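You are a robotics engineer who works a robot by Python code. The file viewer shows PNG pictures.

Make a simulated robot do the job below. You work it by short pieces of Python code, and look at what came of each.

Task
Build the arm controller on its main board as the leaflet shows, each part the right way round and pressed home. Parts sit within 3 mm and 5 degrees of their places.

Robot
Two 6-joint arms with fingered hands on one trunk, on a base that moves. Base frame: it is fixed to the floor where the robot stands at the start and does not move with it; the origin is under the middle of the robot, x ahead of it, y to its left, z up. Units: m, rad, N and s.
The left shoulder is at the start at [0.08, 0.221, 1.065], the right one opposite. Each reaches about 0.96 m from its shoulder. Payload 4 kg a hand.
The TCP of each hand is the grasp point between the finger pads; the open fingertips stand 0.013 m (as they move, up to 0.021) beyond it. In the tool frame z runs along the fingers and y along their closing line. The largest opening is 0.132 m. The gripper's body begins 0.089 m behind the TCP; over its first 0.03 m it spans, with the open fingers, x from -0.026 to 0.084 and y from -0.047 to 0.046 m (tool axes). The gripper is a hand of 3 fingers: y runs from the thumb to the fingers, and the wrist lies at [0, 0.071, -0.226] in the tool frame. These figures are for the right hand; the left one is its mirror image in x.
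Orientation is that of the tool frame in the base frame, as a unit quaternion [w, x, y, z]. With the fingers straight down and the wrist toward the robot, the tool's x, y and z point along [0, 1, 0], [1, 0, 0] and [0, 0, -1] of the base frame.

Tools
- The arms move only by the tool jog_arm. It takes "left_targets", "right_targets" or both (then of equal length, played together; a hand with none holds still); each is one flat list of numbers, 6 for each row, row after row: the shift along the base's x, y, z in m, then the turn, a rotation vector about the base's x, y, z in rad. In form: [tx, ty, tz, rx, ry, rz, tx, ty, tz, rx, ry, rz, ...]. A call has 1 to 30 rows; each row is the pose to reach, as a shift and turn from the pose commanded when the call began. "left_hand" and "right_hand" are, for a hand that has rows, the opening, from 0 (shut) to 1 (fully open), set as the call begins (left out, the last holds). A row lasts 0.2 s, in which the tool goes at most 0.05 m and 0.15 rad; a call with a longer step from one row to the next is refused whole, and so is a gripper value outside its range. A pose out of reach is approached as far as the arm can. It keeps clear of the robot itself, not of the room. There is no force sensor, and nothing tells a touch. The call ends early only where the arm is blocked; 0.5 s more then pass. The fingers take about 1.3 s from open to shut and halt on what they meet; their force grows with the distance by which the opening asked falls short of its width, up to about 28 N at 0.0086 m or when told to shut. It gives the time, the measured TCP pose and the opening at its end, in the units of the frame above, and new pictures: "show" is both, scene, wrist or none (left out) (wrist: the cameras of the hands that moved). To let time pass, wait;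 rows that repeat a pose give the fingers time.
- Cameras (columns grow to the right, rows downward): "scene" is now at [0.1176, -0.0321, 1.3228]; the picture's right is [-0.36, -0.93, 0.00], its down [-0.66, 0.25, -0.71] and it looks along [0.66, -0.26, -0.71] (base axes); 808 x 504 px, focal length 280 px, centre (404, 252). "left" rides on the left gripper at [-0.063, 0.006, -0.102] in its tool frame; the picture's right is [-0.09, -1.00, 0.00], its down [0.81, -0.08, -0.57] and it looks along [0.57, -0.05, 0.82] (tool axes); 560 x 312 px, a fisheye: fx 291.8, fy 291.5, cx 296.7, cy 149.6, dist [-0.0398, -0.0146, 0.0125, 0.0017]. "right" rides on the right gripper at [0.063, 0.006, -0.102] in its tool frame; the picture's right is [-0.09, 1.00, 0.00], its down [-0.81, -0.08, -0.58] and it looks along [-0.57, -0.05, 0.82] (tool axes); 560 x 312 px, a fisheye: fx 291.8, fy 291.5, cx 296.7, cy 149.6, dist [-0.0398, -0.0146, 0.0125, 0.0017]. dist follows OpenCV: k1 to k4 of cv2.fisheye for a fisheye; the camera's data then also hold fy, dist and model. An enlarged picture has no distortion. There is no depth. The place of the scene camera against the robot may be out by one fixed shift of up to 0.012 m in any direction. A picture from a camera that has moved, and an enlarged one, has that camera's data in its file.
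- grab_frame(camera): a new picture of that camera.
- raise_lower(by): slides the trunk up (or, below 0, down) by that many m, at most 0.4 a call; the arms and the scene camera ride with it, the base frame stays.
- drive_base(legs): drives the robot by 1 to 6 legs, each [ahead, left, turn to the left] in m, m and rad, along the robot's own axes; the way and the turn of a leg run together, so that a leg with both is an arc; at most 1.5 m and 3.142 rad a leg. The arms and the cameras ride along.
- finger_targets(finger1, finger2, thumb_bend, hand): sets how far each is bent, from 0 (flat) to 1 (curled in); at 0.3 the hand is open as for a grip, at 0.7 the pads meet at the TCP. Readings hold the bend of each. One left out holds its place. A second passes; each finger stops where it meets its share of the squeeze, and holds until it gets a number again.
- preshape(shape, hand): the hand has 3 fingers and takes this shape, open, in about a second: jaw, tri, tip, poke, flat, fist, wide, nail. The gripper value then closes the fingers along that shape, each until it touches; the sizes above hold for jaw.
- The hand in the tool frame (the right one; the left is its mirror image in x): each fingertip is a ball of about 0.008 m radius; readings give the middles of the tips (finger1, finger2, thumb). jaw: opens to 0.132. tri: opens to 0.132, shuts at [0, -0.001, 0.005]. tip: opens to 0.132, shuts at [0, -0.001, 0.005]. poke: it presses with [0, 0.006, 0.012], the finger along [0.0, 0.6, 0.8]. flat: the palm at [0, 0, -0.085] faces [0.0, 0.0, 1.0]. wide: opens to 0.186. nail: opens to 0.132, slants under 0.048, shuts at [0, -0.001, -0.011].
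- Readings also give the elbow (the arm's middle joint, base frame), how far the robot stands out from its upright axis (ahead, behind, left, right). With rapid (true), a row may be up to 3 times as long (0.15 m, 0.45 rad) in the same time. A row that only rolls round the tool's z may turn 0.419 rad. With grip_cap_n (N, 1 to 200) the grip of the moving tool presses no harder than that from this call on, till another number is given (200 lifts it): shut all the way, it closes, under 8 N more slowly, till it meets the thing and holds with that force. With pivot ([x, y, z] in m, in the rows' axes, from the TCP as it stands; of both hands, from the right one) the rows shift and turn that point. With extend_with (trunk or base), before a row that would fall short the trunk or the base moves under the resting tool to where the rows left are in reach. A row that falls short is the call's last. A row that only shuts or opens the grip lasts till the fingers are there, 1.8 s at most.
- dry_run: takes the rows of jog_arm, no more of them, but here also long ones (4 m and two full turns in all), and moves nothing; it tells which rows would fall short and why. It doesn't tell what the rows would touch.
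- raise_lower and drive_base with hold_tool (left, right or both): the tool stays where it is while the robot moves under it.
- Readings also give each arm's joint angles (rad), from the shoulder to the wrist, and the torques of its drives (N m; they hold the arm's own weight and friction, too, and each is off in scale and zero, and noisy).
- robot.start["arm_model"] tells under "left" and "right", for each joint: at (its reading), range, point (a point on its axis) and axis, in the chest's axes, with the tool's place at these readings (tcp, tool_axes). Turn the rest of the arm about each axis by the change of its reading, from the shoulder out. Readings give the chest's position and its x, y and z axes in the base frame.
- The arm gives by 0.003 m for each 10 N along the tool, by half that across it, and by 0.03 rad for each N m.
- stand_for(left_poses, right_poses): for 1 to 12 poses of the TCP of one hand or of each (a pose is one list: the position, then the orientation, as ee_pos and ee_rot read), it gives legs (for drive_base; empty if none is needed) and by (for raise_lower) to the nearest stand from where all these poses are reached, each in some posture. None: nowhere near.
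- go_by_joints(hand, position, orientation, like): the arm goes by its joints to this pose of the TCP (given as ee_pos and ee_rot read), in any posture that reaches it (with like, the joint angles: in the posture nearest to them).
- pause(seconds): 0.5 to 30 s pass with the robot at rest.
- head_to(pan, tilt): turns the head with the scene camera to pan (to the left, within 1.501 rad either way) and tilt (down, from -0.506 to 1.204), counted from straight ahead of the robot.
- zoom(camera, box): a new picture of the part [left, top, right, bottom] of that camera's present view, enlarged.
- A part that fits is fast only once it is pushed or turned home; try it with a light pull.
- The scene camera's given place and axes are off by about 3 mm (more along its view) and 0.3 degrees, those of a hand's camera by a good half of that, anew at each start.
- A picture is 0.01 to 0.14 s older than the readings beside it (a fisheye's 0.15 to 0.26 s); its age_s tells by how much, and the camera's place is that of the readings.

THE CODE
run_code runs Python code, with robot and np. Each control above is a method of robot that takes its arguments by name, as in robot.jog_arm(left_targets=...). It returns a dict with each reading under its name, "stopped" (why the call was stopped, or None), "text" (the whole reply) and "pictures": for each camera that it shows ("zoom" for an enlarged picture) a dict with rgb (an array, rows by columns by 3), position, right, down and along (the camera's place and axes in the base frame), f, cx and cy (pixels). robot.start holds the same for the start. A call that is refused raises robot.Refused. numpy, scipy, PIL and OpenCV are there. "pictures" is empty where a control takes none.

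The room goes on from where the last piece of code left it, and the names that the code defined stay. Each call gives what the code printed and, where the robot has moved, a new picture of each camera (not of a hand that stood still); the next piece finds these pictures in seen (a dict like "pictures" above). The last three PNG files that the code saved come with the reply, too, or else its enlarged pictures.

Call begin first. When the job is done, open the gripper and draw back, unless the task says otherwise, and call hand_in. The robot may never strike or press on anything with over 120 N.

Request:
begin()

```text
The code runs in /workdir/runs/start0.
clock: 0.0
left_ee_pos: [0.5744, 0.4013, 0.5205]
left_ee_rot: [0.104, 0.685, 0.685, 0.224]
left_grip_width: 0.1321
left_shape: jaw
left_bend: [0.3, 0.3, 0.3]
left_fingertips: [[-0.012, 0.0742, 0.005], [0.0125, 0.0737, 0.0051], [0.0005, -0.0753, 0.0035]]
left_joint angles: [0.3, 0.258, 0.0, 1.538, -0.23, -1.963, -0.312]
left_joint torques: [0.2, 12.9, 0.95, 7.36, -0.28, 0.02, -0.12]
left_elbow: [0.2061, 0.261, 0.7138]
right_ee_pos: [0.236, -0.2438, 1.1182]
right_ee_rot: [0.0, 0.707, 0.707, 0.0]
right_grip_width: 0.1319
right_shape: jaw
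right_bend: [0.3, 0.3, 0.3]
right_fingertips: [[0.0124, 0.0739, 0.0049], [-0.0115, 0.0744, 0.0046], [-0.0002, -0.0748, 0.0043]]
right_joint angles: [0.108, 1.389, 0.0, 2.318, 0.073, 1.881, -0.061]
right_joint torques: [-0.03, 12.75, -0.03, -2.03, 0.09, -0.57, 0.09]
right_elbow: [0.4531, -0.2628, 1.0355]
trunk travel left (down, up): [-0.318, 0.522]
robot x, y, heading: [-0.0001, -0.0046, 0.001]
stands out: [0.654, 0.29, 0.424, 0.316]
chest position: [0.0036, -0.0, 1.0644]
chest axes: [[1.0, 0.0, -0.0027], [0.0, 1.0, -0.0002], [0.0027, 0.0002, 1.0]]
head pan, tilt: [-0.368, 0.782]
at 0 s; pictures: scene, right, left
```

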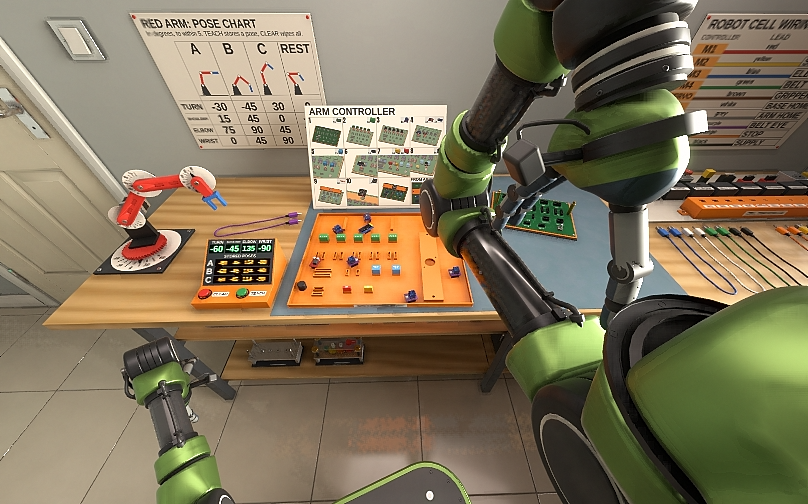

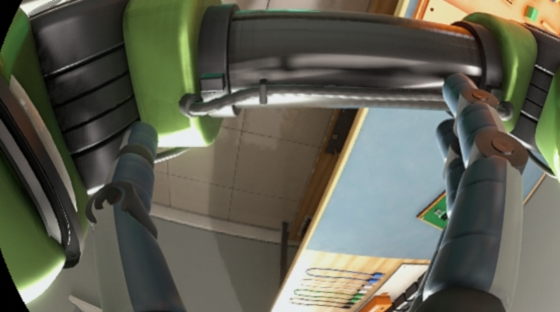

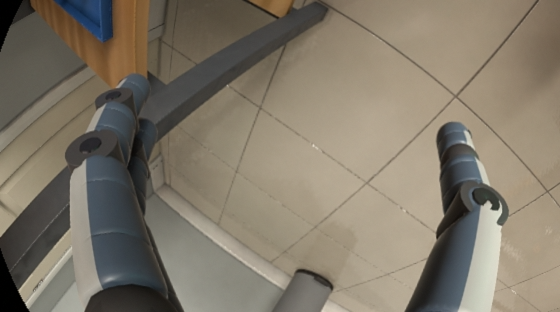

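```python
import numpy as np, cv2
from PIL import Image
print(robot.start.keys())
print(robot.start['arm_model'])
def save(p,name):
    Image.fromarray(np.asarray(p['rgb']).astype(np.uint8)).save(name)
z=robot.zoom(camera='scene',box=[300,100,455,215]); save(z['pictures']['zoom'],'a.png'); print(z['text'])
z=robot.zoom(camera='scene',box=[280,205,480,315]); save(z['pictures']['zoom'],'b.png')
z=robot.zoom(camera='scene',box=[470,170,610,260]); save(z['pictures']['zoom'],'c.png')
print({k:(v if k!='rgb' else v.shape) for k,v in z['pictures']['zoom'].items()})
```

```text
dict_keys(['stopped', 'text', 'clock', 'left_ee_pos', 'left_ee_rot', 'left_grip_width', 'left_shape', 'left_bend', 'left_fingertips', 'left_joint angles', 'left_joint torques', 'left_elbow', 'right_ee_pos', 'right_ee_rot', 'right_grip_width', 'right_shape', 'right_bend', 'right_fingertips', 'right_joint angles', 'right_joint torques', 'right_elbow', 'trunk travel left (down, up)', 'robot x, y, heading', 'stands out', 'chest position', 'chest axes', 'head pan, tilt', 'pictures', 'arm_model'])
{'left': {'at': [0.29985, 0.25831, 0.0, 1.53781, -0.23091, -1.96332, -0.31172], 'range': [[-1.8675, 1.8675], [-1.15192, 2.16421], [0.0, 0.0], [0.03491, 2.56563], [-2.86234, 2.86234], [-2.00713, 2.00713], [-3.00197, 3.00197]], 'point': [[0.0768, 0.2206, 0.104], [0.0771, 0.2206, 0.0004], [0.1049, 0.2291, -0.1083], [0.2047, 0.2598, -0.3521], [0.3147, 0.2938, -0.3643], [0.5311, 0.3608, -0.3118], [0.5155, 0.3714, -0.3791]], 'axis': [[-0.0027, -0.0002, 1.0], [0.2953, -0.9554, 0.0006], [0.0, 0.0, 0.0], [0.2953, -0.9554, 0.0006], [-0.9306, -0.2878, -0.2261], [0.3369, -0.9149, -0.2223], [0.224, -0.1514, 0.9628]], 'slides': [False, False, False, False, False, False, False], 'tcp': [0.5707, 0.4007, -0.5414], 'tool_axes': [[-0.0402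, 0.9856, 0.1644], [0.8899, -0.0395, 0.4544], [0.4544, 0.1645, -0.8755]]}, 'right': {'at': [0.10786, 1.38946, 0.0, 2.3178, 0.07261, 1.88199, -0.06056], 'range': [[-1.8675, 1.8675], [-1.15192, 2.16421], [0.0, 0.0], [0.03491, 2.56563], [-2.86234, 2.86234], [-2.00713, 2.00713], [-3.00197, 3.00197]], 'point': [[0.0768, -0.221, 0.1039], [0.0771, -0.221, 0.0003], [0.1872, -0.2329, -0.0197], [0.4507, -0.2615, -0.029], [0.4239, -0.2586, 0.0837], [0.2995, -0.2452, 0.2797], [0.2547, -0.2452, 0.2258]], 'axis': [[0.0027, 0.0002, -1.0], [-0.1077, -0.9942, -0.0005], [0.0, 0.0, 0.0], [-0.1077, -0.9942, -0.0005], [-0.5351, 0.0576, 0.8428], [-0.0467, -0.9982, 0.0385], [-0.6392, 0.0002, -0.7691]], 'slides': [False, False, False, False, False, False, False], 'tcp': [0.2298, -0.2452, 0.0537], 'tool_axes': [[0.0001, 1.0, 0.0002], [1.0, -0.0001, 0.0047], [0.0047, 0.0002, -1.0]]}}
4.38 times; it has an f, cx and cy of its own
{'position': array([ 0.1176, -0.0321,  1.3228]), 'right': array([-0.3601, -0.9329,  0.0012]), 'down': array([-0.6595,  0.2537, -0.7076]), 'along': array([ 0.6598, -0.2555, -0.7066]), 'f': 1570.5, 'cx': -357.6, 'cy': 459.2, 'age_s': 0.128, 'rgb': (504, 808, 3)}
at 0 s; pictures: a.png, b.png, c.png
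```

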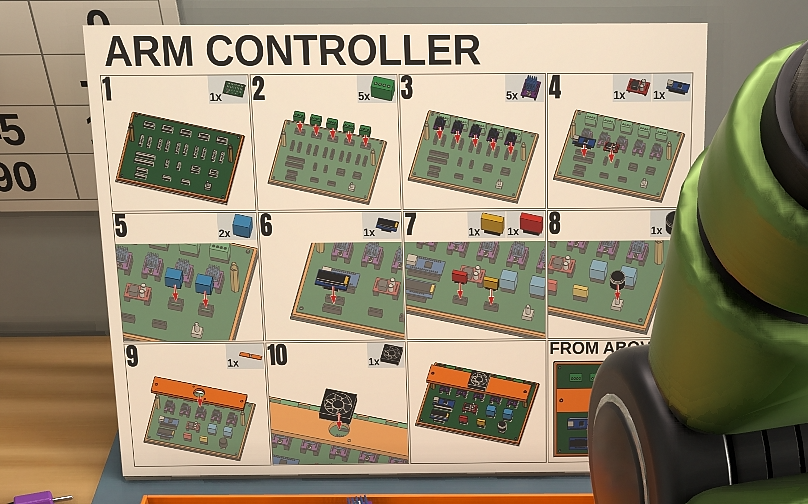

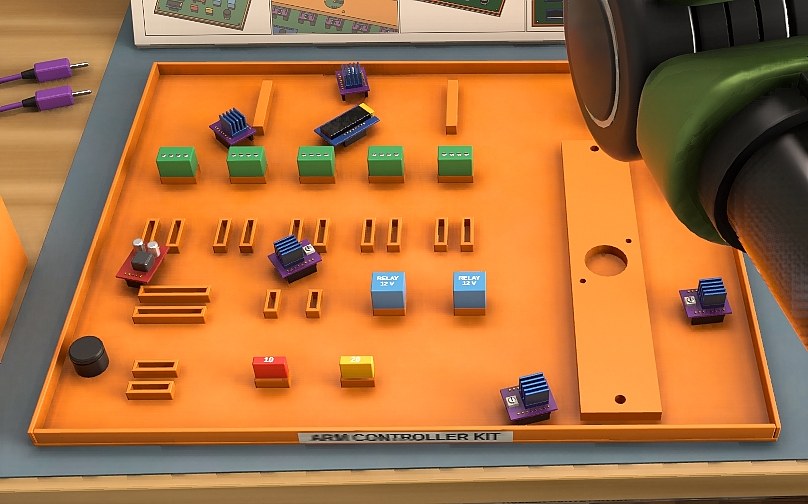

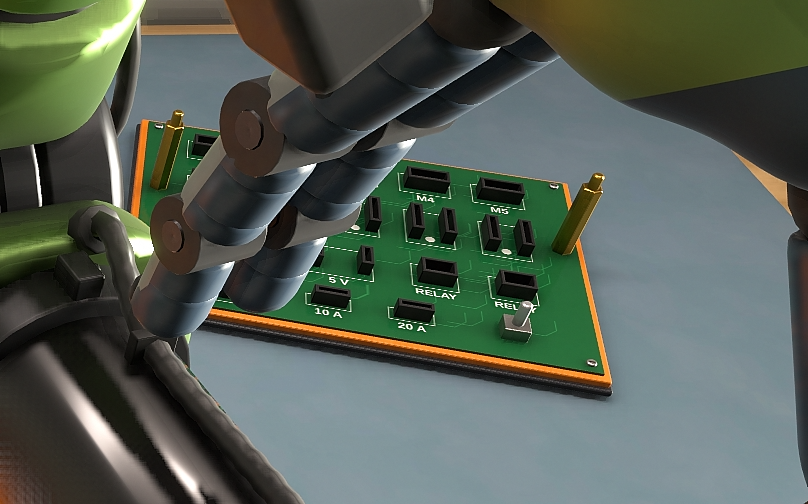

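```python
import os
print(os.getcwd())
def zoom(cam,box,name):
    z=robot.zoom(camera=cam,box=box); p=z['pictures']['zoom']; save(p,name); return p
zoom('scene',[305,113,385,165],'a.png')
zoom('scene',[370,113,450,165],'b.png')
zoom('scene',[305,145,395,210],'c.png')
```

```text
/workdir/runs/start0
at 0 s; pictures: a.png, b.png, c.png
```

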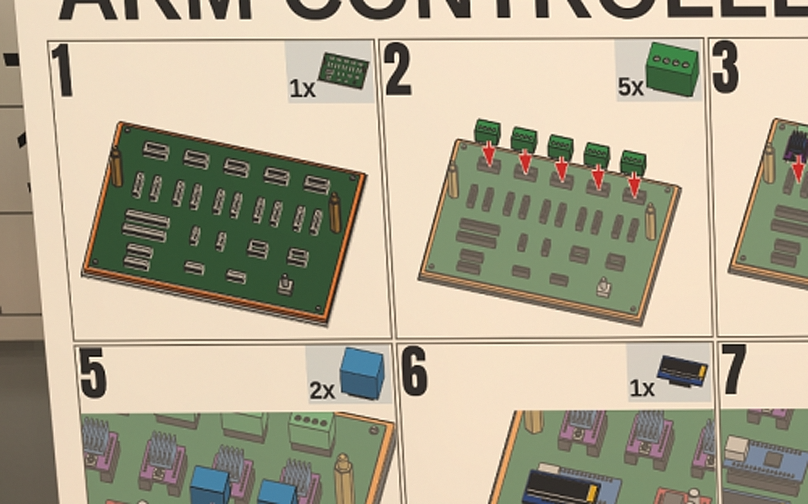

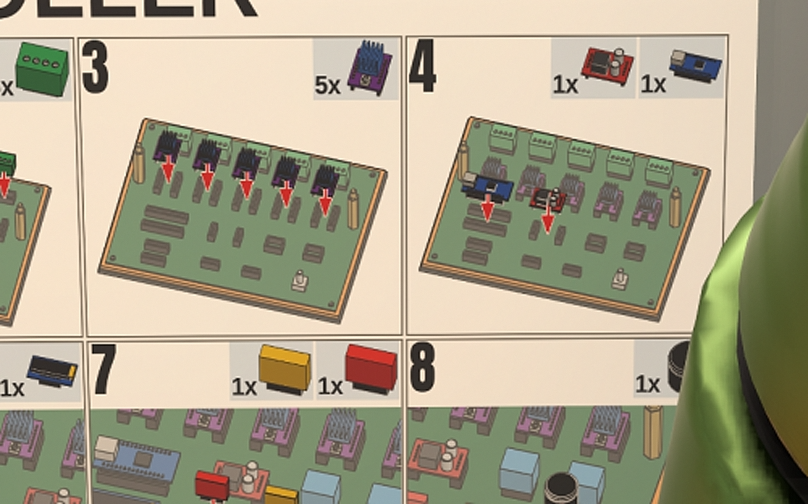

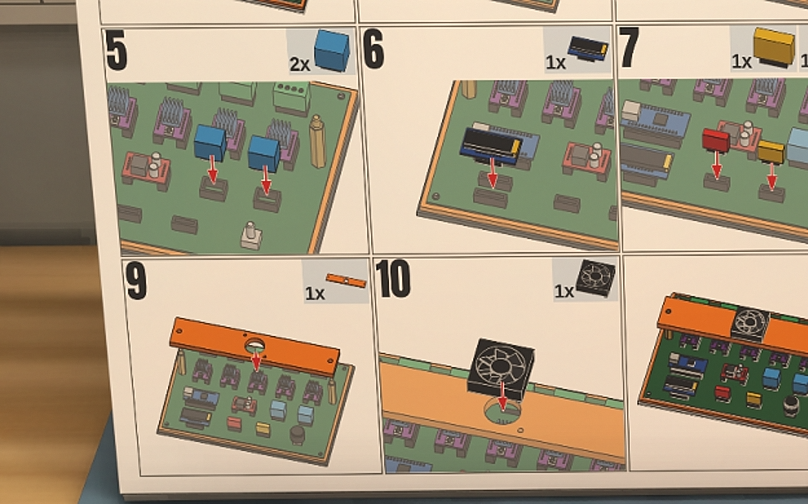

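```python
lib = r'''
import numpy as np, cv2, pickle
from PIL import Image
from scipy.spatial.transform import Rotation as Ro
from scipy.optimize import least_squares
np.set_printoptions(precision=4,suppress=True,linewidth=160)
def q2R(q): return Ro.from_quat([q[1],q[2],q[3],q[0]]).as_matrix()
def R2q(R):
    q=Ro.from_matrix(R).as_quat(); return [float(q[3]),float(q[0]),float(q[1]),float(q[2])]
def rv(v): return Ro.from_rotvec(v).as_matrix()
def Rz(a): return rv([0,0,a])
def save(p,name):
    a=p['rgb'] if isinstance(p,dict) else p
    Image.fromarray(np.asarray(a).astype(np.uint8)).save(name)
def ray(p,u,v):
    x=(u-p['cx'])/p['f']; y=(v-p['cy'])/p.get('fy',p['f'])
    if p.get('dist') is not None and len(p.get('dist')):
        k=p['dist']; td=np.hypot(x,y); t=td
        for i in range(20):
            t=td/(1+k[0]*t**2+k[1]*t**4+k[2]*t**6+k[3]*t**8)
        s=np.tan(t)/max(td,1e-9); x*=s; y*=s
    d=np.array(p['along'])+x*np.array(p['right'])+y*np.array(p['down'])
    return d/np.linalg.norm(d)
def hit(p,u,v,z):
    d=ray(p,u,v); o=np.array(p['position']); return o+d*(z-o[2])/d[2]
def proj(p,X):
    X=np.asarray(X,float); d=X-np.array(p['position'])
    x=d@np.array(p['right']); y=d@np.array(p['down']); z=d@np.array(p['along'])
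    if p.get('dist') is not None and len(p.get('dist')):
        k=p['dist']; r=np.hypot(x,y); t=np.arctan2(r,z); td=t*(1+k[0]*t**2+k[1]*t**4+k[2]*t**6+k[3]*t**8)
        s=td/np.maximum(r,1e-12); return np.stack([p['cx']+p['f']*x*s,p['cy']+p.get('fy',p['f'])*y*s],-1)
    return np.stack([p['cx']+p['f']*x/z,p['cy']+p.get('fy',p['f'])*y/z],-1)
def tri(obs):
    A=np.zeros((3,3));b=np.zeros(3)
    for p,u,v in obs:
        d=ray(p,u,v);M=np.eye(3)-np.outer(d,d);A+=M;b+=M@np.array(p['position'])
    X=np.linalg.solve(A,b)
    return X,[float(np.linalg.norm(np.cross(X-np.array(p['position']),ray(p,u,v)))) for p,u,v in obs]
'''
open('lib.py','w').write(lib); exec(lib)
AM=robot.start['arm_model']
def fk(side,q,full=False):
    m=AM[side]; R=np.eye(3); t=np.zeros(3); pts=[]
    for i in range(7):
        a=np.array(m['axis'][i]); p=np.array(m['point'][i])
        pts.append(R@p+t)
        if np.linalg.norm(a)<0.5: continue
        a=a/np.linalg.norm(a)
        Ri=rv(a*(q[i]-m['at'][i])); ti=p-Ri@p
        t=R@ti+t; R=R@Ri
    T=np.array(m['tool_axes']).T
    U,_,V=np.linalg.svd(T); T=U@V
    if full: return R@np.array(m['tcp'])+t, R@T, np.array(pts)
    return R@np.array(m['tcp'])+t, R@T
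for s in ['left','right']:
    print(s,fk(s,robot.start[s+'_joint angles']))
    print(fk(s,[0]*7,True))
print({k:(v if k!='rgb' else v.shape) for k,v in robot.start['pictures']['right'].items()})
P0=robot.start['pictures']['scene']
for z in [0.7,0.75,0.8,0.85]:
    print(z,[hit(P0,u,v,z)[:2] for u,v in [(288,306),(473,306),(318,215),(577,240),(45,324)]])
```

```text
left (array([ 0.5707,  0.4005, -0.5415]), array([[-0.0399,  0.8897,  0.4548],
       [ 0.9857, -0.0395,  0.1636],
       [ 0.1635,  0.4548, -0.8754]]))
(array([ 0.1705,  0.2208, -0.9345]), array([[ 0.    ,  0.7642,  0.6449],
       [ 1.    , -0.0001,  0.0001],
       [ 0.0002,  0.6449, -0.7642]]), array([[ 0.0768,  0.2206,  0.104 ],
       [ 0.0771,  0.2206,  0.0004],
       [ 0.0774,  0.2206, -0.1121],
       [ 0.1161,  0.2207, -0.3745],
       [ 0.0785,  0.2207, -0.484 ],
       [ 0.0791,  0.2208, -0.7165],
       [ 0.0793,  0.2208, -0.7864]]))
right (array([ 0.2296, -0.2452,  0.0537]), array([[-0.0004,  1.    ,  0.0034],
       [ 1.    ,  0.0004,  0.0003],
       [ 0.0003,  0.0034, -1.    ]]))
(array([ 0.1704, -0.2208, -0.9349]), array([[-0.0001,  0.7644,  0.6448],
       [ 1.    , -0.0001,  0.0002],
       [ 0.0002,  0.6448, -0.7644]]), array([[ 0.0768, -0.221 ,  0.1039],
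       [ 0.0771, -0.221 ,  0.0003],
       [ 0.0774, -0.221 , -0.1122],
       [ 0.1161, -0.221 , -0.3746],
       [ 0.0784, -0.2209, -0.4842],
       [ 0.079 , -0.2208, -0.7167],
       [ 0.0792, -0.2208, -0.7868]]))
{'position': array([ 0.2423, -0.1818,  1.2201]), 'right': array([ 0.9958, -0.092 ,  0.0013]), 'down': array([-0.076 , -0.8141,  0.5757]), 'along': array([-0.0519, -0.5734, -0.8176]), 'f': 291.8, 'cx': 296.7, 'cy': 149.6, 'fy': 291.5, 'dist': array([-0.0398, -0.0146,  0.0125,  0.0017]), 'model': 'fisheye', 'age_s': 0.212, 'rgb': (312, 560, 3)}
0.7 [array([0.6211, 0.1003]), array([ 0.4459, -0.3545]), array([ 0.9877, -0.035 ]), array([ 0.5471, -0.8083]), array([0.7836, 0.6706])]
0.75 [array([0.5806, 0.0897]), array([ 0.4196, -0.3286]), array([ 0.9179, -0.0348]), array([ 0.5126, -0.7459]), array([0.7301, 0.6142])]
0.8 [array([0.5402, 0.079 ]), array([ 0.3932, -0.3028]), array([ 0.848 , -0.0345]), array([ 0.4781, -0.6836]), array([0.6766, 0.5578])]
0.85 [array([0.4998, 0.0684]), array([ 0.3668, -0.2769]), array([ 0.7782, -0.0343]), array([ 0.4436, -0.6213]), array([0.6232, 0.5014])]
at 0 s; pictures: none, as the robot has not moved
```

```python
PR=robot.start['pictures']['right']; PL=robot.start['pictures']['left']
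print(tri([(P0,577.5,239),(PR,417,217)]))
print([hit(PL,u,v,0.78) for u,v in [(148,5),(148,60)]])
def ik_all(side,p,R):
    # p,R in chest frame; analytic seeds + numerical polish
    m=AM[side]; rng=np.array(m['range']); sols=[]
    p0,R0,pts0=fk(side,[0]*7,True)
    w=p+R@(R0.T@(pts0[5]-p0))
    S=pts0[1]; d=w-S
    sg=1 if side=='left' else -1
    for flip in [0,1]:
        pan=np.arctan2(d[1],d[0]); r=np.hypot(d[0],d[1])
        if flip: pan=(pan+2*np.pi)%(2*np.pi)-np.pi; r=-r
        q0=sg*pan
        if abs(q0)>rng[0,1]: continue
        e=pts0[3]-S; f=pts0[5]-pts0[3]
        L1=np.hypot(e[0],e[2]);L2=np.hypot(f[0],f[2]);a1=np.arctan2(e[0],-e[2]);a2=np.arctan2(f[0],-f[2])
        D=np.hypot(r,d[2]); c=(D*D-L1*L1-L2*L2)/(2*L1*L2)
        if abs(c)>1: continue
        g=np.arccos(c); q3=g+a1-a2
        q1=np.arctan2(r,-d[2])-np.arctan2(L2*np.sin(g),L1+L2*np.cos(g))-a1
        _,Ra=fk(side,[q0,q1,0,q3,0,0,0])
        Rb=Ra@R0.T
        M=Rb.T@R@R0.T
        eu=Ro.from_matrix(M).as_euler('ZYZ')
        for (a,b,c) in [eu,(eu[0]+np.pi,-eu[1],eu[2]+np.pi)]:
            wrap=lambda x:(x+np.pi)%(2*np.pi)-np.pi
            q=np.array([q0,q1,0,q3,sg*wrap(a),-b,sg*wrap(c)])
            marg=min(min(q[i]-rng[i,0],rng[i,1]-q[i]) for i in [0,1,3,4,5,6])
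            sols.append((q,marg))
    return sols
for s in ['left','right']:
    q=robot.start[s+'_joint angles']; print(q); p,R=fk(s,q)
    for a in ik_all(s,p,R): print(a)
```

```text
(array([ 0.4634, -0.6593,  0.8262]), [0.0026171039305002775, 0.002617103930500104])
[array([0.2724, 0.2518, 0.78  ]), array([0.2514, 0.1794, 0.78  ])]
[0.3, 0.258, 0.0, 1.538, -0.23, -1.963, -0.312]
(array([ 0.2997,  0.258 ,  0.    ,  1.538 , -0.2304, -1.9631, -0.3111]), np.float64(0.04405458955425634))
(array([0.2997, 0.258 , 0.    , 1.538 , 2.9112, 1.9631, 2.8305]), np.float64(-0.04888584094579285))
[0.108, 1.389, 0.0, 2.318, 0.073, 1.881, -0.061]
(array([ 0.1085,  1.389 ,  0.    ,  2.318 , -3.0678, -1.881 ,  3.0809]), np.float64(-0.20541088519688921))
(array([ 0.1085,  1.389 ,  0.    ,  2.318 ,  0.0738,  1.881 , -0.0607]), np.float64(0.1260936782428348))
at 0 s; pictures: none, as the robot has not moved
```

```python
S=dict(robot.start)
def upd(r):
    for k,v in r.items():
        if k not in('pictures',): S[k]=v
    if r.get('stopped'): print('STOPPED:',r['stopped'])
    return r
def pose(side): return np.array(S[side+'_ee_pos'],float), q2R(S[side+'_ee_rot'])
def mkrows(dp,dr,step=0.04,rstep=0.12,n=None):
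    dp=np.array(dp,float);dr=np.array(dr,float)
    if n is None: n=max(1,int(np.ceil(max(np.linalg.norm(dp)/step,np.linalg.norm(dr)/rstep)-1e-9)))
    return [list(dp*(i+1)/n)+list(dr*(i+1)/n) for i in range(n)]
def flat(rows): return [float(x) for r in rows for x in r]
def jog(side,dp=(0,0,0),dr=(0,0,0),step=0.04,rstep=0.12,hand=None,n=None,**kw):
    rows=mkrows(dp,dr,step,rstep,n)
    a={side+'_targets':flat(rows)}
    if hand is not None: a[side+'_hand']=float(hand)
    a.update(kw)
    return upd(robot.jog_arm(**a))
r=robot.dry_run(left_targets=flat(mkrows([-0.22,-0.03,0],[0,0,0]))); print(r['text'])
```

```text
every row is in reach
left fingertips at the last pose, as now bent (base frame): [[0.422, 0.357, 0.548], [0.421, 0.38, 0.552], [0.288, 0.374, 0.484]]
at 0 s; pictures: scene
```

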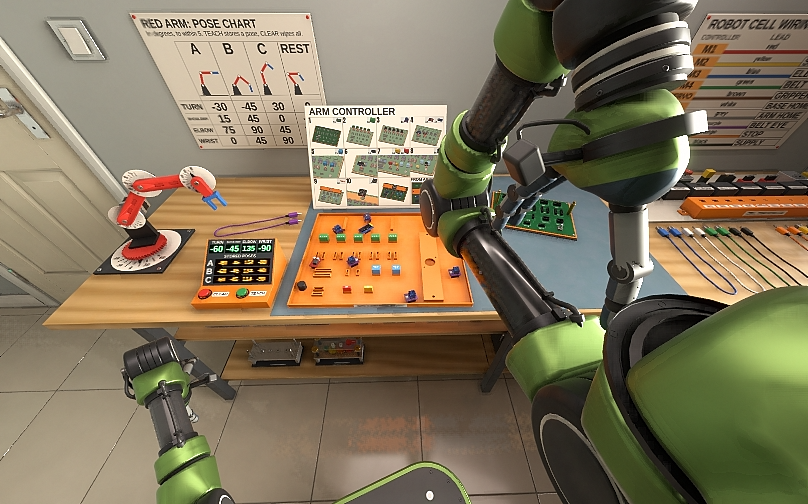

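```python
r=jog('left',[-0.22,-0.03,0]); print(r['text'])
r=upd(robot.raise_lower(by=0.3)); print(r['text'])
```

```text
clock: 1.8
left_ee_pos: [0.3518, 0.3704, 0.5222]
left_ee_rot: [0.105, 0.685, 0.685, 0.224]
left_grip_width: 0.1321
left_shape: jaw
left_bend: [0.3, 0.3, 0.3]
left_fingertips: [[-0.012, 0.0742, 0.005], [0.0125, 0.0737, 0.0051], [0.0005, -0.0753, 0.0035]]
left_joint angles: [0.44, -0.319, 0.0, 2.162, -0.257, -1.976, -0.468]
left_joint torques: [-0.04, 2.63, 0.78, 7.32, -0.35, -0.03, 0.01]
left_elbow: [0.0047, 0.1874, 0.7024]
right_ee_pos: [0.2354, -0.2455, 1.1171]
right_ee_rot: [-0.001, 0.707, 0.707, 0.0]
right_grip_width: 0.1319
right_shape: jaw
right_bend: [0.3, 0.3, 0.3]
right_fingertips: [[0.0124, 0.0739, 0.0049], [-0.0115, 0.0744, 0.0046], [-0.0002, -0.0748, 0.0043]]
right_joint angles: [0.108, 1.386, 0.0, 2.316, 0.073, 1.885, -0.061]
right_joint torques: [-0.1, 11.87, -0.51, -2.24, 0.07, -0.44, 0.08]
right_elbow: [0.4509, -0.2609, 1.0325]
left joints allow a turn about the tool's z of: [1.396, -0.175]
trunk travel left (down, up): [-0.318, 0.522]
robot x, y, heading: [-0.0001, -0.0046, 0.001]
stands out: [0.53, 0.29, 0.396, 0.316]
chest position: [0.0019, -0.0002, 1.065]
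chest axes: [[1.0, -0.0001, -0.0019], [0.0001, 1.0, 0.0001], [0.0019, -0.0001, 1.0]]
head pan, tilt: [-0.368, 0.782]
clock: 5.9
left_ee_pos: [0.3527, 0.3712, 0.8224]
left_ee_rot: [0.103, 0.686, 0.685, 0.223]
left_grip_width: 0.1321
left_shape: jaw
left_bend: [0.3, 0.3, 0.3]
left_fingertips: [[-0.012, 0.0742, 0.005], [0.0125, 0.0737, 0.0051], [0.0005, -0.0753, 0.0035]]
left_joint angles: [0.442, -0.319, 0.0, 2.162, -0.258, -1.977, -0.469]
left_joint torques: [0.11, 3.31, 0.71, 7.7, -0.3, -0.02, -0.09]
left_elbow: [0.006, 0.186, 0.9962]
right_ee_pos: [0.2362, -0.2453, 1.4171]
right_ee_rot: [-0.001, 0.707, 0.707, 0.0]
right_grip_width: 0.1319
right_shape: jaw
right_bend: [0.3, 0.3, 0.3]
right_fingertips: [[0.0124, 0.0739, 0.0049], [-0.0115, 0.0744, 0.0046], [-0.0002, -0.0748, 0.0043]]
right_joint angles: [0.106, 1.388, 0.0, 2.316, 0.072, 1.885, -0.059]
right_joint torques: [-0.9, 12.85, 0.15, -2.36, 0.04, -0.52, 0.07]
right_elbow: [0.4558, -0.2613, 1.3341]
trunk travel left (down, up): [-0.618, 0.222]
robot x, y, heading: [-0.0001, -0.0046, 0.001]
stands out: [0.53, 0.29, 0.396, 0.315]
chest position: [0.0023, -0.0004, 1.3646]
chest axes: [[1.0, 0.0, -0.0019], [0.0, 1.0, 0.0], [0.0019, 0.0, 1.0]]
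head pan, tilt: [-0.368, 0.782]
at 6 s; pictures: scene, right, left
```

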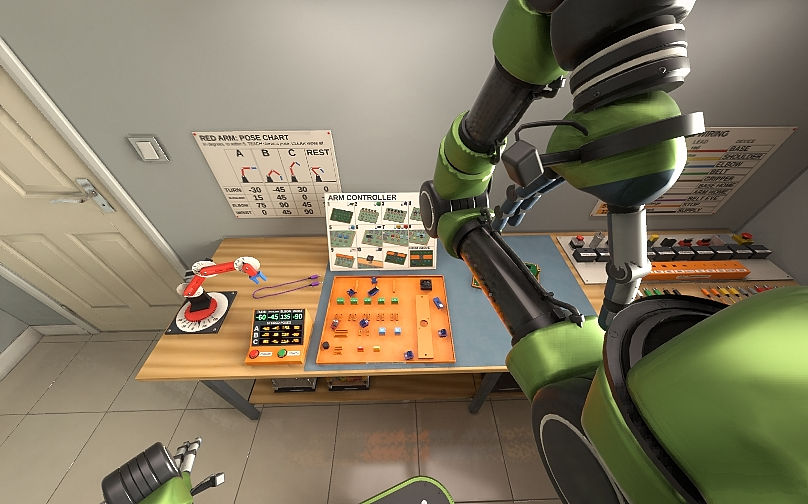

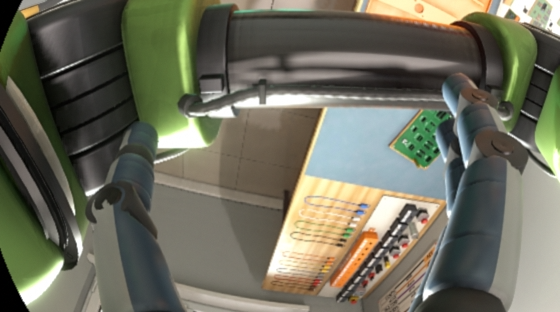

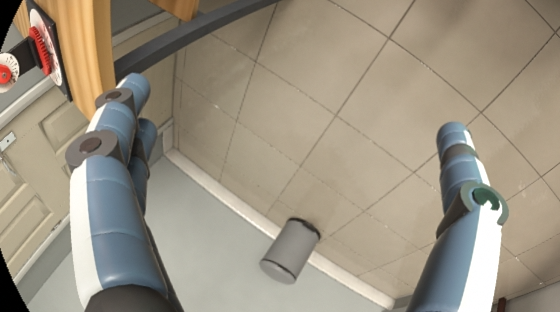

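```python
def chest(): return np.array(S['chest position'],float), np.array(S['chest axes'],float).T
def fkw(side,q,full=False):
    c,C=chest(); o=fk(side,q,True)
    if full: return c+C@o[0], C@o[1], o[2]@C.T+c
    return c+C@o[0], C@o[1]
def ikw(side,p,R):
    c,C=chest(); return ik_all(side,C.T@(np.array(p)-c),C.T@R)
def goq(side,q):
    p,R=fkw(side,q)
    return upd(robot.go_by_joints(hand=side,position=[float(x) for x in p],orientation=R2q(R),like=[float(x) for x in q]))
q0=np.array(S['right_joint angles']); q1=np.array([0.5,0.0,0,1.9,0,-1.4,0])
for t in np.linspace(0,1,9):
    q=q0+(q1-q0)*t; p,R,pts=fkw('right',q,True); print(q,p,pts[3],pts[5])
P1=seen['scene']
for a,b in [((288,306),(317,363)),((473,305),(456,362.5)),((318,213.5),(333,275.5)),((45,324),(135,378))]:
    print(tri([(P0,*a),(P1,*b)]))
```

```text
[ 0.106  1.388  0.     2.316  0.072  1.885 -0.059] [ 0.2332 -0.2454  1.4178] [ 0.453  -0.2612  1.3342] [ 0.3033 -0.2453  1.6437]
[ 0.1552  1.2145  0.      2.264   0.063   1.4744 -0.0516] [ 0.1738 -0.2459  1.4649] [ 0.4398 -0.2778  1.2698] [ 0.3632 -0.2659  1.6051]
[ 0.2045  1.041   0.      2.212   0.054   1.0637 -0.0442] [ 0.1814 -0.2515  1.5526] [ 0.4152 -0.291   1.2082] [ 0.4146 -0.291   1.5524]
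[ 0.2537  0.8675  0.      2.16    0.045   0.6531 -0.0369] [ 0.2687 -0.2767  1.6276] [ 0.3802 -0.2994  1.1514] [ 0.4541 -0.3186  1.4869]
[ 0.303   0.694   0.      2.108   0.036   0.2425 -0.0295] [ 0.4121 -0.3281  1.637 ] [ 0.3364 -0.3017  1.1009] [ 0.4791 -0.3464  1.4109]
[ 0.3523  0.5205  0.      2.056   0.027  -0.1681 -0.0221] [ 0.5612 -0.398   1.5502] [ 0.2856 -0.2971  1.0584] [ 0.4874 -0.3713  1.3271]
[ 0.4015  0.347   0.      2.004   0.018  -0.5788 -0.0147] [ 0.659  -0.4652  1.3717] [ 0.2299 -0.2852  1.0251] [ 0.4781 -0.3906  1.2389]
[ 0.4507  0.1735  0.      1.952   0.009  -0.9894 -0.0074] [ 0.6647 -0.5025  1.1406] [ 0.1716 -0.2659  1.002 ] [ 0.4512 -0.4012  1.15  ]
[ 0.5  0.   0.   1.9  0.  -1.4  0. ] [ 0.5697 -0.489   0.9166] [ 0.113  -0.2396  0.9898] [ 0.4078 -0.4006  1.0646]
(array([0.5477, 0.081 , 0.7907]), [4.4756433812319966e-05, 4.475643381222578e-05])
(array([ 0.3983, -0.308 ,  0.7937]), [0.0007595210413554913, 0.0007595210413558197])
(array([ 0.8803, -0.033 ,  0.7826]), [0.002861360553541511, 0.0028613605535415046])
(array([0.7086, 0.5937, 0.7691]), [0.001442501753447423, 0.0014425017534473285])
at 6 s; pictures: none, as the robot has not moved
```

```python
W=[[0.3,1.25,0,1.9,0.05,1.4,0],[0.45,1.0,0,1.9,0.05,0.6,0],[0.6,0.7,0,2.0,0.05,-0.3,0],[0.8,0.4,0,2.1,0.05,-1.0,0],[1.0,0.1,0,2.1,0.05,-1.4,0]]
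for q in W: print(fkw('right',q)[0])
for q in W:
    try:
        r=goq('right',q); print(S['right_joint angles'],S['right_ee_pos'],S['clock'])
        if r['stopped']: break
    except robot.Refused as e:
        print('refused',e); break
```

```text
[ 0.2412 -0.2836  1.5706]
[ 0.339  -0.358   1.6898]
[ 0.5173 -0.5226  1.618 ]
[ 0.5302 -0.676   1.3609]
[ 0.4088 -0.7157  1.0794]
[0.304, 1.251, 0.0, 1.908, 0.052, 1.391, -0.002] [0.2424, -0.2838, 1.571] 8.2
refused it found no way there; nothing moved
at 8 s; pictures: scene, right
```

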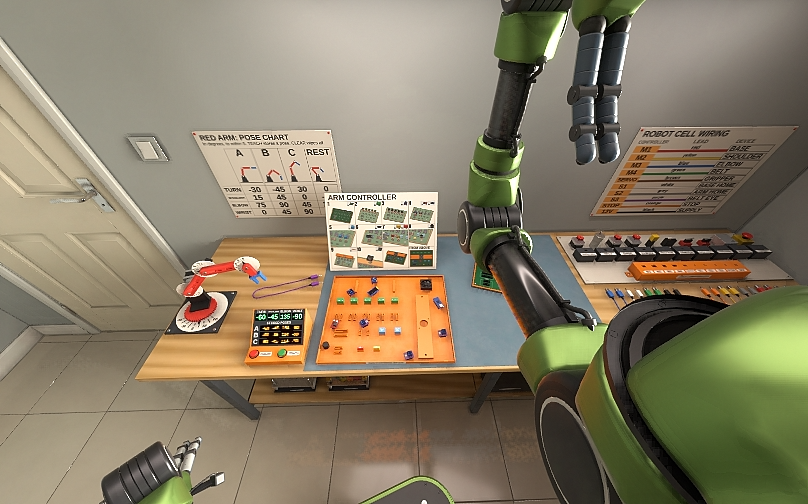

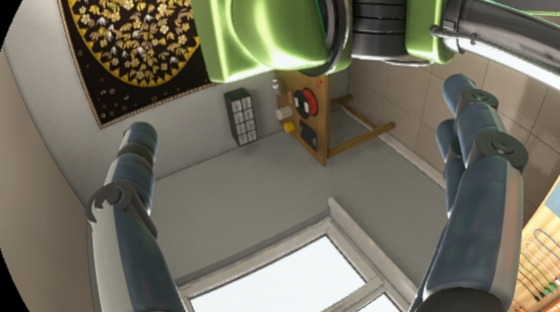

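```python
def qrows(side,Ws,step=0.04,rstep=0.12):
    q=np.array(S[side+'_joint angles'],float); p0,R0=fkw(side,q); rows=[]; lp,lR=p0,R0
    for w in Ws:
        w=np.array(w,float); N=200
        for i in range(1,N+1):
            p,R=fkw(side,q+(w-q)*i/N)
            if np.linalg.norm(p-lp)>step or Ro.from_matrix(R@lR.T).magnitude()>rstep or i==N:
                rows.append(list(p-p0)+list(Ro.from_matrix(R@R0.T).as_rotvec())); lp,lR=p,R
        q=w
    return rows
rows=qrows('right',W[1:3]); print(len(rows))
print(robot.dry_run(right_targets=flat(rows[:30]))['text'])
```

```text
19
every row is in reach
right fingertips at the last pose, as now bent (base frame): [[0.464, -0.474, 1.626], [0.451, -0.494, 1.625], [0.584, -0.562, 1.618]]
at 8 s; pictures: scene
```

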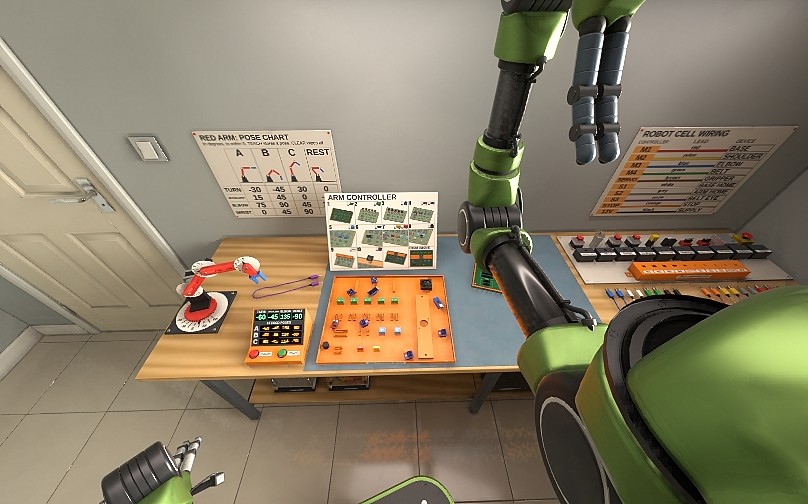

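```python
r=upd(robot.jog_arm(right_targets=flat(rows))); print(S['right_joint angles'],S['right_ee_pos'],S['clock'])
if not r['stopped'] and abs(S['right_joint angles'][4])<0.6:
    rows=qrows('right',W[3:]); print(len(rows))
    r=upd(robot.jog_arm(right_targets=flat(rows))); print(S['right_joint angles'],S['right_ee_pos'],S['clock'])
```

```text
[0.6, 0.703, 0.0, 2.0, 0.04, -0.304, 0.012] [0.5192, -0.5244, 1.6176] 13.4
16
[0.997, 0.096, 0.0, 2.098, 0.051, -1.389, 0.002] [0.4116, -0.7141, 1.0778] 17.2
at 17 s; pictures: scene, right
```

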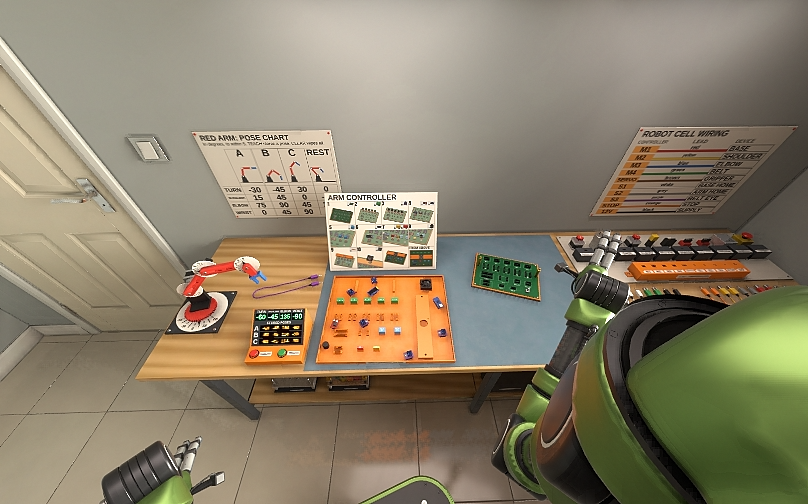

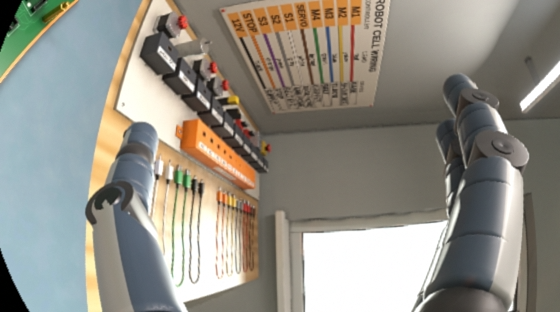

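```python
P2=seen['scene']
Z1=zoom('scene',[315,270,460,368],'a.png')
Z2=zoom('scene',[450,240,570,315],'b.png')
Z3=zoom('scene',[320,190,450,272],'c.png')
for n,(u,v) in dict(tl=(135,379),tr=(540,367),tray0=(317,363),tray1=(456,362.5),tray2=(333,275.5),tray3=(443,276),b0=(472,287),b1=(540,301),b2=(540,265),b3=(475,254)).items(): print(n,hit(P2,u,v,0.785))
```

```text
tl [0.6932 0.5824 0.785 ]
tr [ 0.2975 -0.5401  0.785 ]
tray0 [0.5503 0.0813 0.785 ]
tray1 [ 0.4002 -0.3119  0.785 ]
tray2 [ 0.8782 -0.0305  0.785 ]
tray3 [ 0.7214 -0.4297  0.785 ]
b0 [ 0.6337 -0.507   0.785 ]
b1 [ 0.4903 -0.7023  0.785 ]
b2 [ 0.6323 -0.8216  0.785 ]
b3 [ 0.7812 -0.6096  0.785 ]
at 17 s; pictures: a.png, b.png, c.png
```

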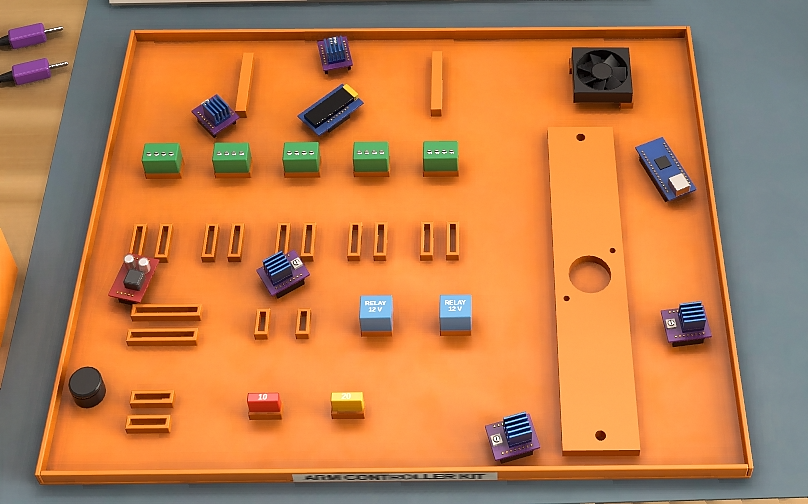

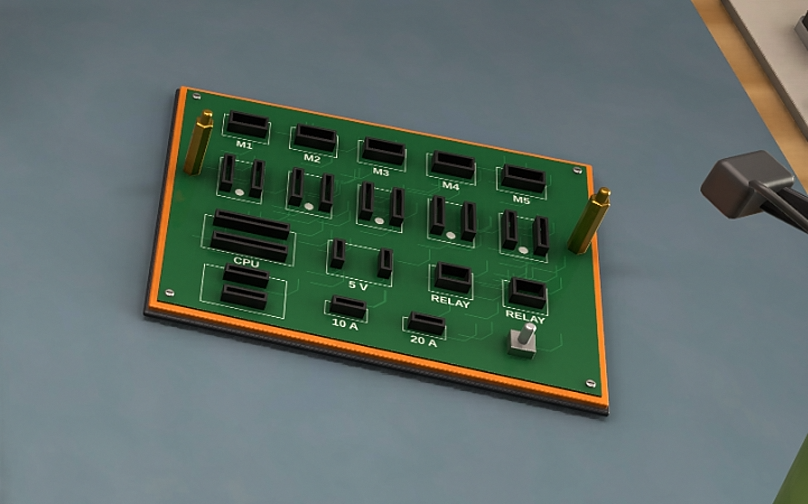

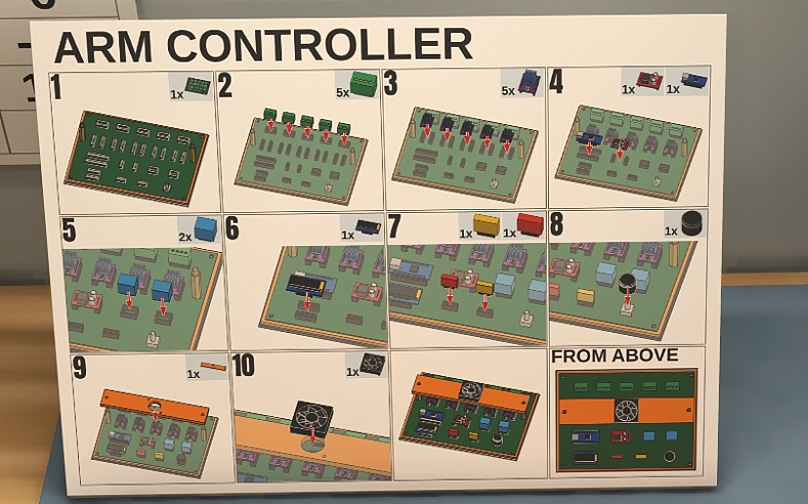

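```python
rows=qrows('left',[[0.8,-0.2,0,2.4,0,-1.3,0]]); print(len(rows), fkw('left',[0.8,-0.2,0,2.4,0,-1.3,0])[0])
r=upd(robot.jog_arm(left_targets=flat(rows))); print(S['left_joint angles'],S['left_ee_pos'])
r=upd(robot.drive_base(legs=[[0,0,-0.366]])); print(r['text'])
r=upd(robot.head_to(pan=0,tilt=1.1)); P3=r['pictures']['scene']
print({k:v for k,v in P3.items() if k!='rgb'})
```

```text
11 [0.4188 0.5705 1.0963]
[0.803, -0.202, 0.0, 2.402, 0.0, -1.299, -0.002] [0.4205, 0.5717, 1.0948]
clock: 22.1
left_ee_pos: [0.5974, 0.3817, 1.0949]
left_ee_rot: [0.385, 0.376, 0.587, 0.605]
left_grip_width: 0.1321
left_shape: jaw
left_bend: [0.3, 0.3, 0.3]
left_fingertips: [[-0.012, 0.0742, 0.005], [0.0125, 0.0737, 0.0051], [0.0005, -0.0753, 0.0035]]
left_joint angles: [0.803, -0.202, 0.0, 2.403, 0.0, -1.299, -0.002]
left_joint torques: [0.75, 4.47, 0.72, 7.63, 0.04, 0.95, -0.09]
left_elbow: [0.1193, 0.1618, 0.9891]
right_ee_pos: [0.1279, -0.8143, 1.0785]
right_ee_rot: [0.676, 0.727, 0.073, 0.096]
right_grip_width: 0.1319
right_shape: jaw
right_bend: [0.3, 0.3, 0.3]
right_fingertips: [[0.0124, 0.0739, 0.0049], [-0.0115, 0.0744, 0.0046], [-0.0002, -0.0748, 0.0043]]
right_joint angles: [0.995, 0.098, 0.0, 2.1, 0.051, -1.391, 0.002]
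right_joint torques: [-1.23, 9.08, -0.07, 5.28, 0.07, 1.07, 0.08]
right_elbow: [0.0096, -0.3043, 0.9934]
trunk travel left (down, up): [-0.617, 0.223]
robot x, y, heading: [0.0001, -0.004, -0.368]
stands out: [0.443, 0.29, 0.594, 0.742]
chest position: [0.0007, -0.0011, 1.364]
chest axes: [[0.933, -0.3599, -0.0012], [0.3599, 0.933, 0.0001], [0.0011, -0.0006, 1.0]]
head pan, tilt: [-0.368, 0.782]
{'position': array([ 0.0937, -0.0368,  1.5968]), 'right': array([-0.3591, -0.9333, -0.0005]), 'down': array([-0.8309,  0.32  , -0.4552]), 'along': array([ 0.425 , -0.1631, -0.8904]), 'f': 280.4, 'cx': 404.0, 'cy': 252.0, 'age_s': 0.139}
at 23 s; pictures: scene, right, left
```

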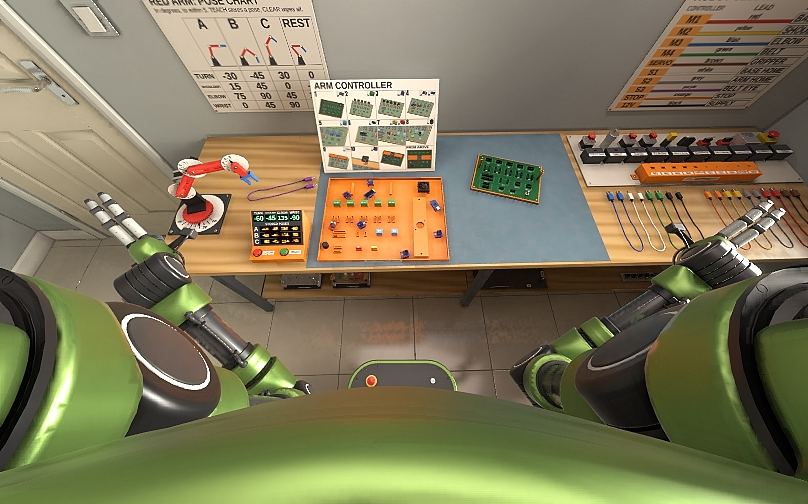

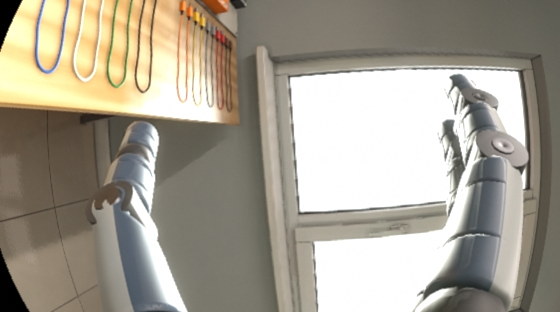

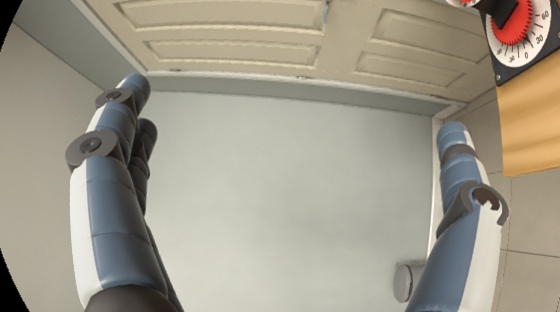

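```python
TH=-0.366
RT=Rz(TH)
def T2B(p): return RT@np.array(p,float)
def B2T(p): return RT.T@np.array(p,float)
RD=np.array([[0,1,0],[1,0,0],[0,0,-1.]])
def Rtool(yaw): return Rz(yaw)@RD   # tool y points along heading yaw
for n,(u,v) in dict(tl=(190,275),tr=(608,264),tray0=(317,263),tray1=(450,263),tray2=(328,178),tray3=(444,178),b0=(470,192),b1=(539,206),b2=(542,167),b3=(476,154),leg=(466,305)).items(): print(n,B2T(hit(P3,u,v,0.785 if n!='leg' else 0)))
def yawmap(side,base,h,pt,head=0):
    s=''
    for yaw in range(-180,180,10):
        p=Rz(-head)@(np.array(pt)-np.array([base[0],base[1],h])); so=ik_all(side,p,Rtool(np.radians(yaw)-head))
        a=[m for q,m in so if q[5]<0]; b=[m for q,m in so if q[5]>0]
        s+= ('#' if a and max(a)>0.08 else ('o' if b and max(b)>0.08 else '.'))
        if yaw%90==80: s+='|'
    return s
pts=dict(t1=(0.73,0.2,0.81),t5=(0.73,0.04,0.81),tfar=(0.80,0.1,0.81),fan=(0.78,-0.09,0.81),near=(0.51,0,0.81),knob=(0.55,0.24,0.81),m1=(0.9,-0.33,0.81),m5=(0.86,-0.5,0.81),oled=(0.79,-0.3,0.81),kn=(0.74,-0.46,0.81))
for base in [(0.2,0.0),(0.2,0.15),(0.2,-0.15)]:
  for h in [1.15,1.3,1.4]:
    print(base,h)
    for n,p in pts.items(): print('%6s'%n,yawmap('right',base,h,p))
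```

```text
tl [0.4361 0.6672 0.785 ]
tr [ 0.4718 -0.6498  0.785 ]
tray0 [0.4767 0.2764 0.785 ]
tray1 [ 0.4761 -0.1476  0.785 ]
tray2 [0.8286 0.2843 0.785 ]
tray3 [ 0.8278 -0.1518  0.785 ]
b0 [ 0.7613 -0.2423  0.785 ]
b1 [ 0.6983 -0.4803  0.785 ]
b2 [ 0.8821 -0.5323  0.785 ]
b3 [ 0.9509 -0.2866  0.785 ]
leg [ 0.5694 -0.3623  0.    ]
(0.2, 0.0) 1.15
    t1 ###...###|####.....|.........|.....####|
    t5 ##...####|#........|.........|......###|
  tfar ##...####|###......|.........|....#####|
   fan ....####.|.........|.........|.....####|
  near .........|.........|.........|.........|
  knob #####...#|####.....|.........|.........|
    m1 .#######.|.........|.........|#######..|
    m5 #######..|.........|.......##|######..#|
  oled .#####...|.........|.........|..#####..|
    kn ####.....|.........|.........|#####...#|
(0.2, 0.0) 1.3
    t1 ####..###|#########|.........|#########|
    t5 ##...####|####.....|.........|...######|
  tfar ###..####|#######..|.......#.|#########|
   fan #..######|##.......|.........|.########|
  near ####..###|####.....|.........|......###|
  knob #####...#|#######..|.........|......###|
    m1 .########|###......|.....####|#######..|
    m5 #########|.........|.....####|######..#|
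  oled .########|.........|........#|########.|
    kn #######..|.........|......###|######..#|
(0.2, 0.0) 1.4
    t1 ####..###|#####....|.........|.....####|
    t5 ###.#####|#######..|.........|#########|
  tfar ###.#####|####.....|.........|...######|
   fan #..######|#####....|........#|#########|
  near ####..###|######...|.........|....#####|
  knob ######.##|#########|#........|..#######|
    m1 #######..|.........|.........|.#######.|
    m5 #####....|.........|.........|######..#|
  oled .########|###......|.....####|########.|
    kn #########|#........|...######|######..#|
(0.2, 0.15) 1.15
    t1 ##...####|#........|.........|......###|
    t5 ...####..|.........|.........|.....####|
  tfar #...#####|.........|.........|....#####|
   fan ..####...|.........|.........|...#####.|
  near .........|.........|.........|.........|
  knob .###...##|#........|.........|.........|
    m1 #########|.........|......###|######..#|
    m5 #####....|.........|.......##|#####..##|
  oled #####....|.........|.........|######...|
    kn #####....|.........|......###|####...##|
(0.2, 0.15) 1.3
    t1 ##...####|####.....|.........|...######|
    t5 #..######|##.......|.........|..#######|
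  tfar #..######|###......|.........|.########|
   fan .########|#........|.........|########.|
  near #..######|#........|.........|...######|
  knob ####..###|#####....|.........|......###|
    m1 #######..|.........|........#|######..#|
    m5 #........|.........|.........|..###..##|
  oled ########.|.........|......###|######..#|
    kn ########.|.........|...######|####...##|
(0.2, 0.15) 1.4
    t1 ###.#####|#######..|.........|#########|
    t5 #..######|####.....|.........|#########|
  tfar #..######|########.|####..###|#########|
   fan .########|###......|......###|########.|
  near #..######|###......|.........|.########|
  knob ####..###|#######..|.........|....#####|
    m1 ##.......|.........|.........|...####.#|
    m5 .........|.........|.........|.........|
  oled #########|####.....|.########|######..#|
    kn #######..|.........|....#####|#####.###|
(0.2, -0.15) 1.15
    t1 #####..##|####.....|.........|.......##|
    t5 ###...###|####.....|.........|......###|
  tfar ####..###|#####....|.........|....#####|
   fan ##...####|##.......|.........|.....####|
  near .####...#|##.......|.........|.........|
  knob ######..#|########.|.........|......###|
    m1 ..#######|.........|.........|.########|
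    m5 .######..|.........|.........|#######..|
  oled ...#####.|.........|.........|....#####|
    kn .####....|.........|.........|...####..|
(0.2, -0.15) 1.3
    t1 ..###.###|.........|.........|.........|
    t5 ####..###|########.|.........|..#######|
  tfar ####..###|##.......|.........|........#|
   fan ##...####|#####....|.........|..#######|
  near #####..##|######...|.........|.......##|
  knob ######..#|#######..|.........|.......##|
    m1 ..#######|#####....|......###|#########|
    m5 #########|#........|......###|#######..|
  oled ..#######|##.......|.........|.########|
    kn .#######.|.........|........#|#######..|
(0.2, -0.15) 1.4
    t1 .........|.........|.........|.........|
    t5 ####..###|#####....|.........|....#####|
  tfar .........|.........|.........|.........|
   fan ###.#####|#######..|.........|#########|
  near #####..##|########.|.........|....#####|
  knob ..####..#|###......|.........|.........|
    m1 ..#######|.........|.........|.########|
    m5 #########|#........|......###|#######..|
  oled ..#######|####.....|.......##|#########|
    kn #########|##.......|......###|#######..|
at 23 s; pictures: none, as the robot has not moved
```

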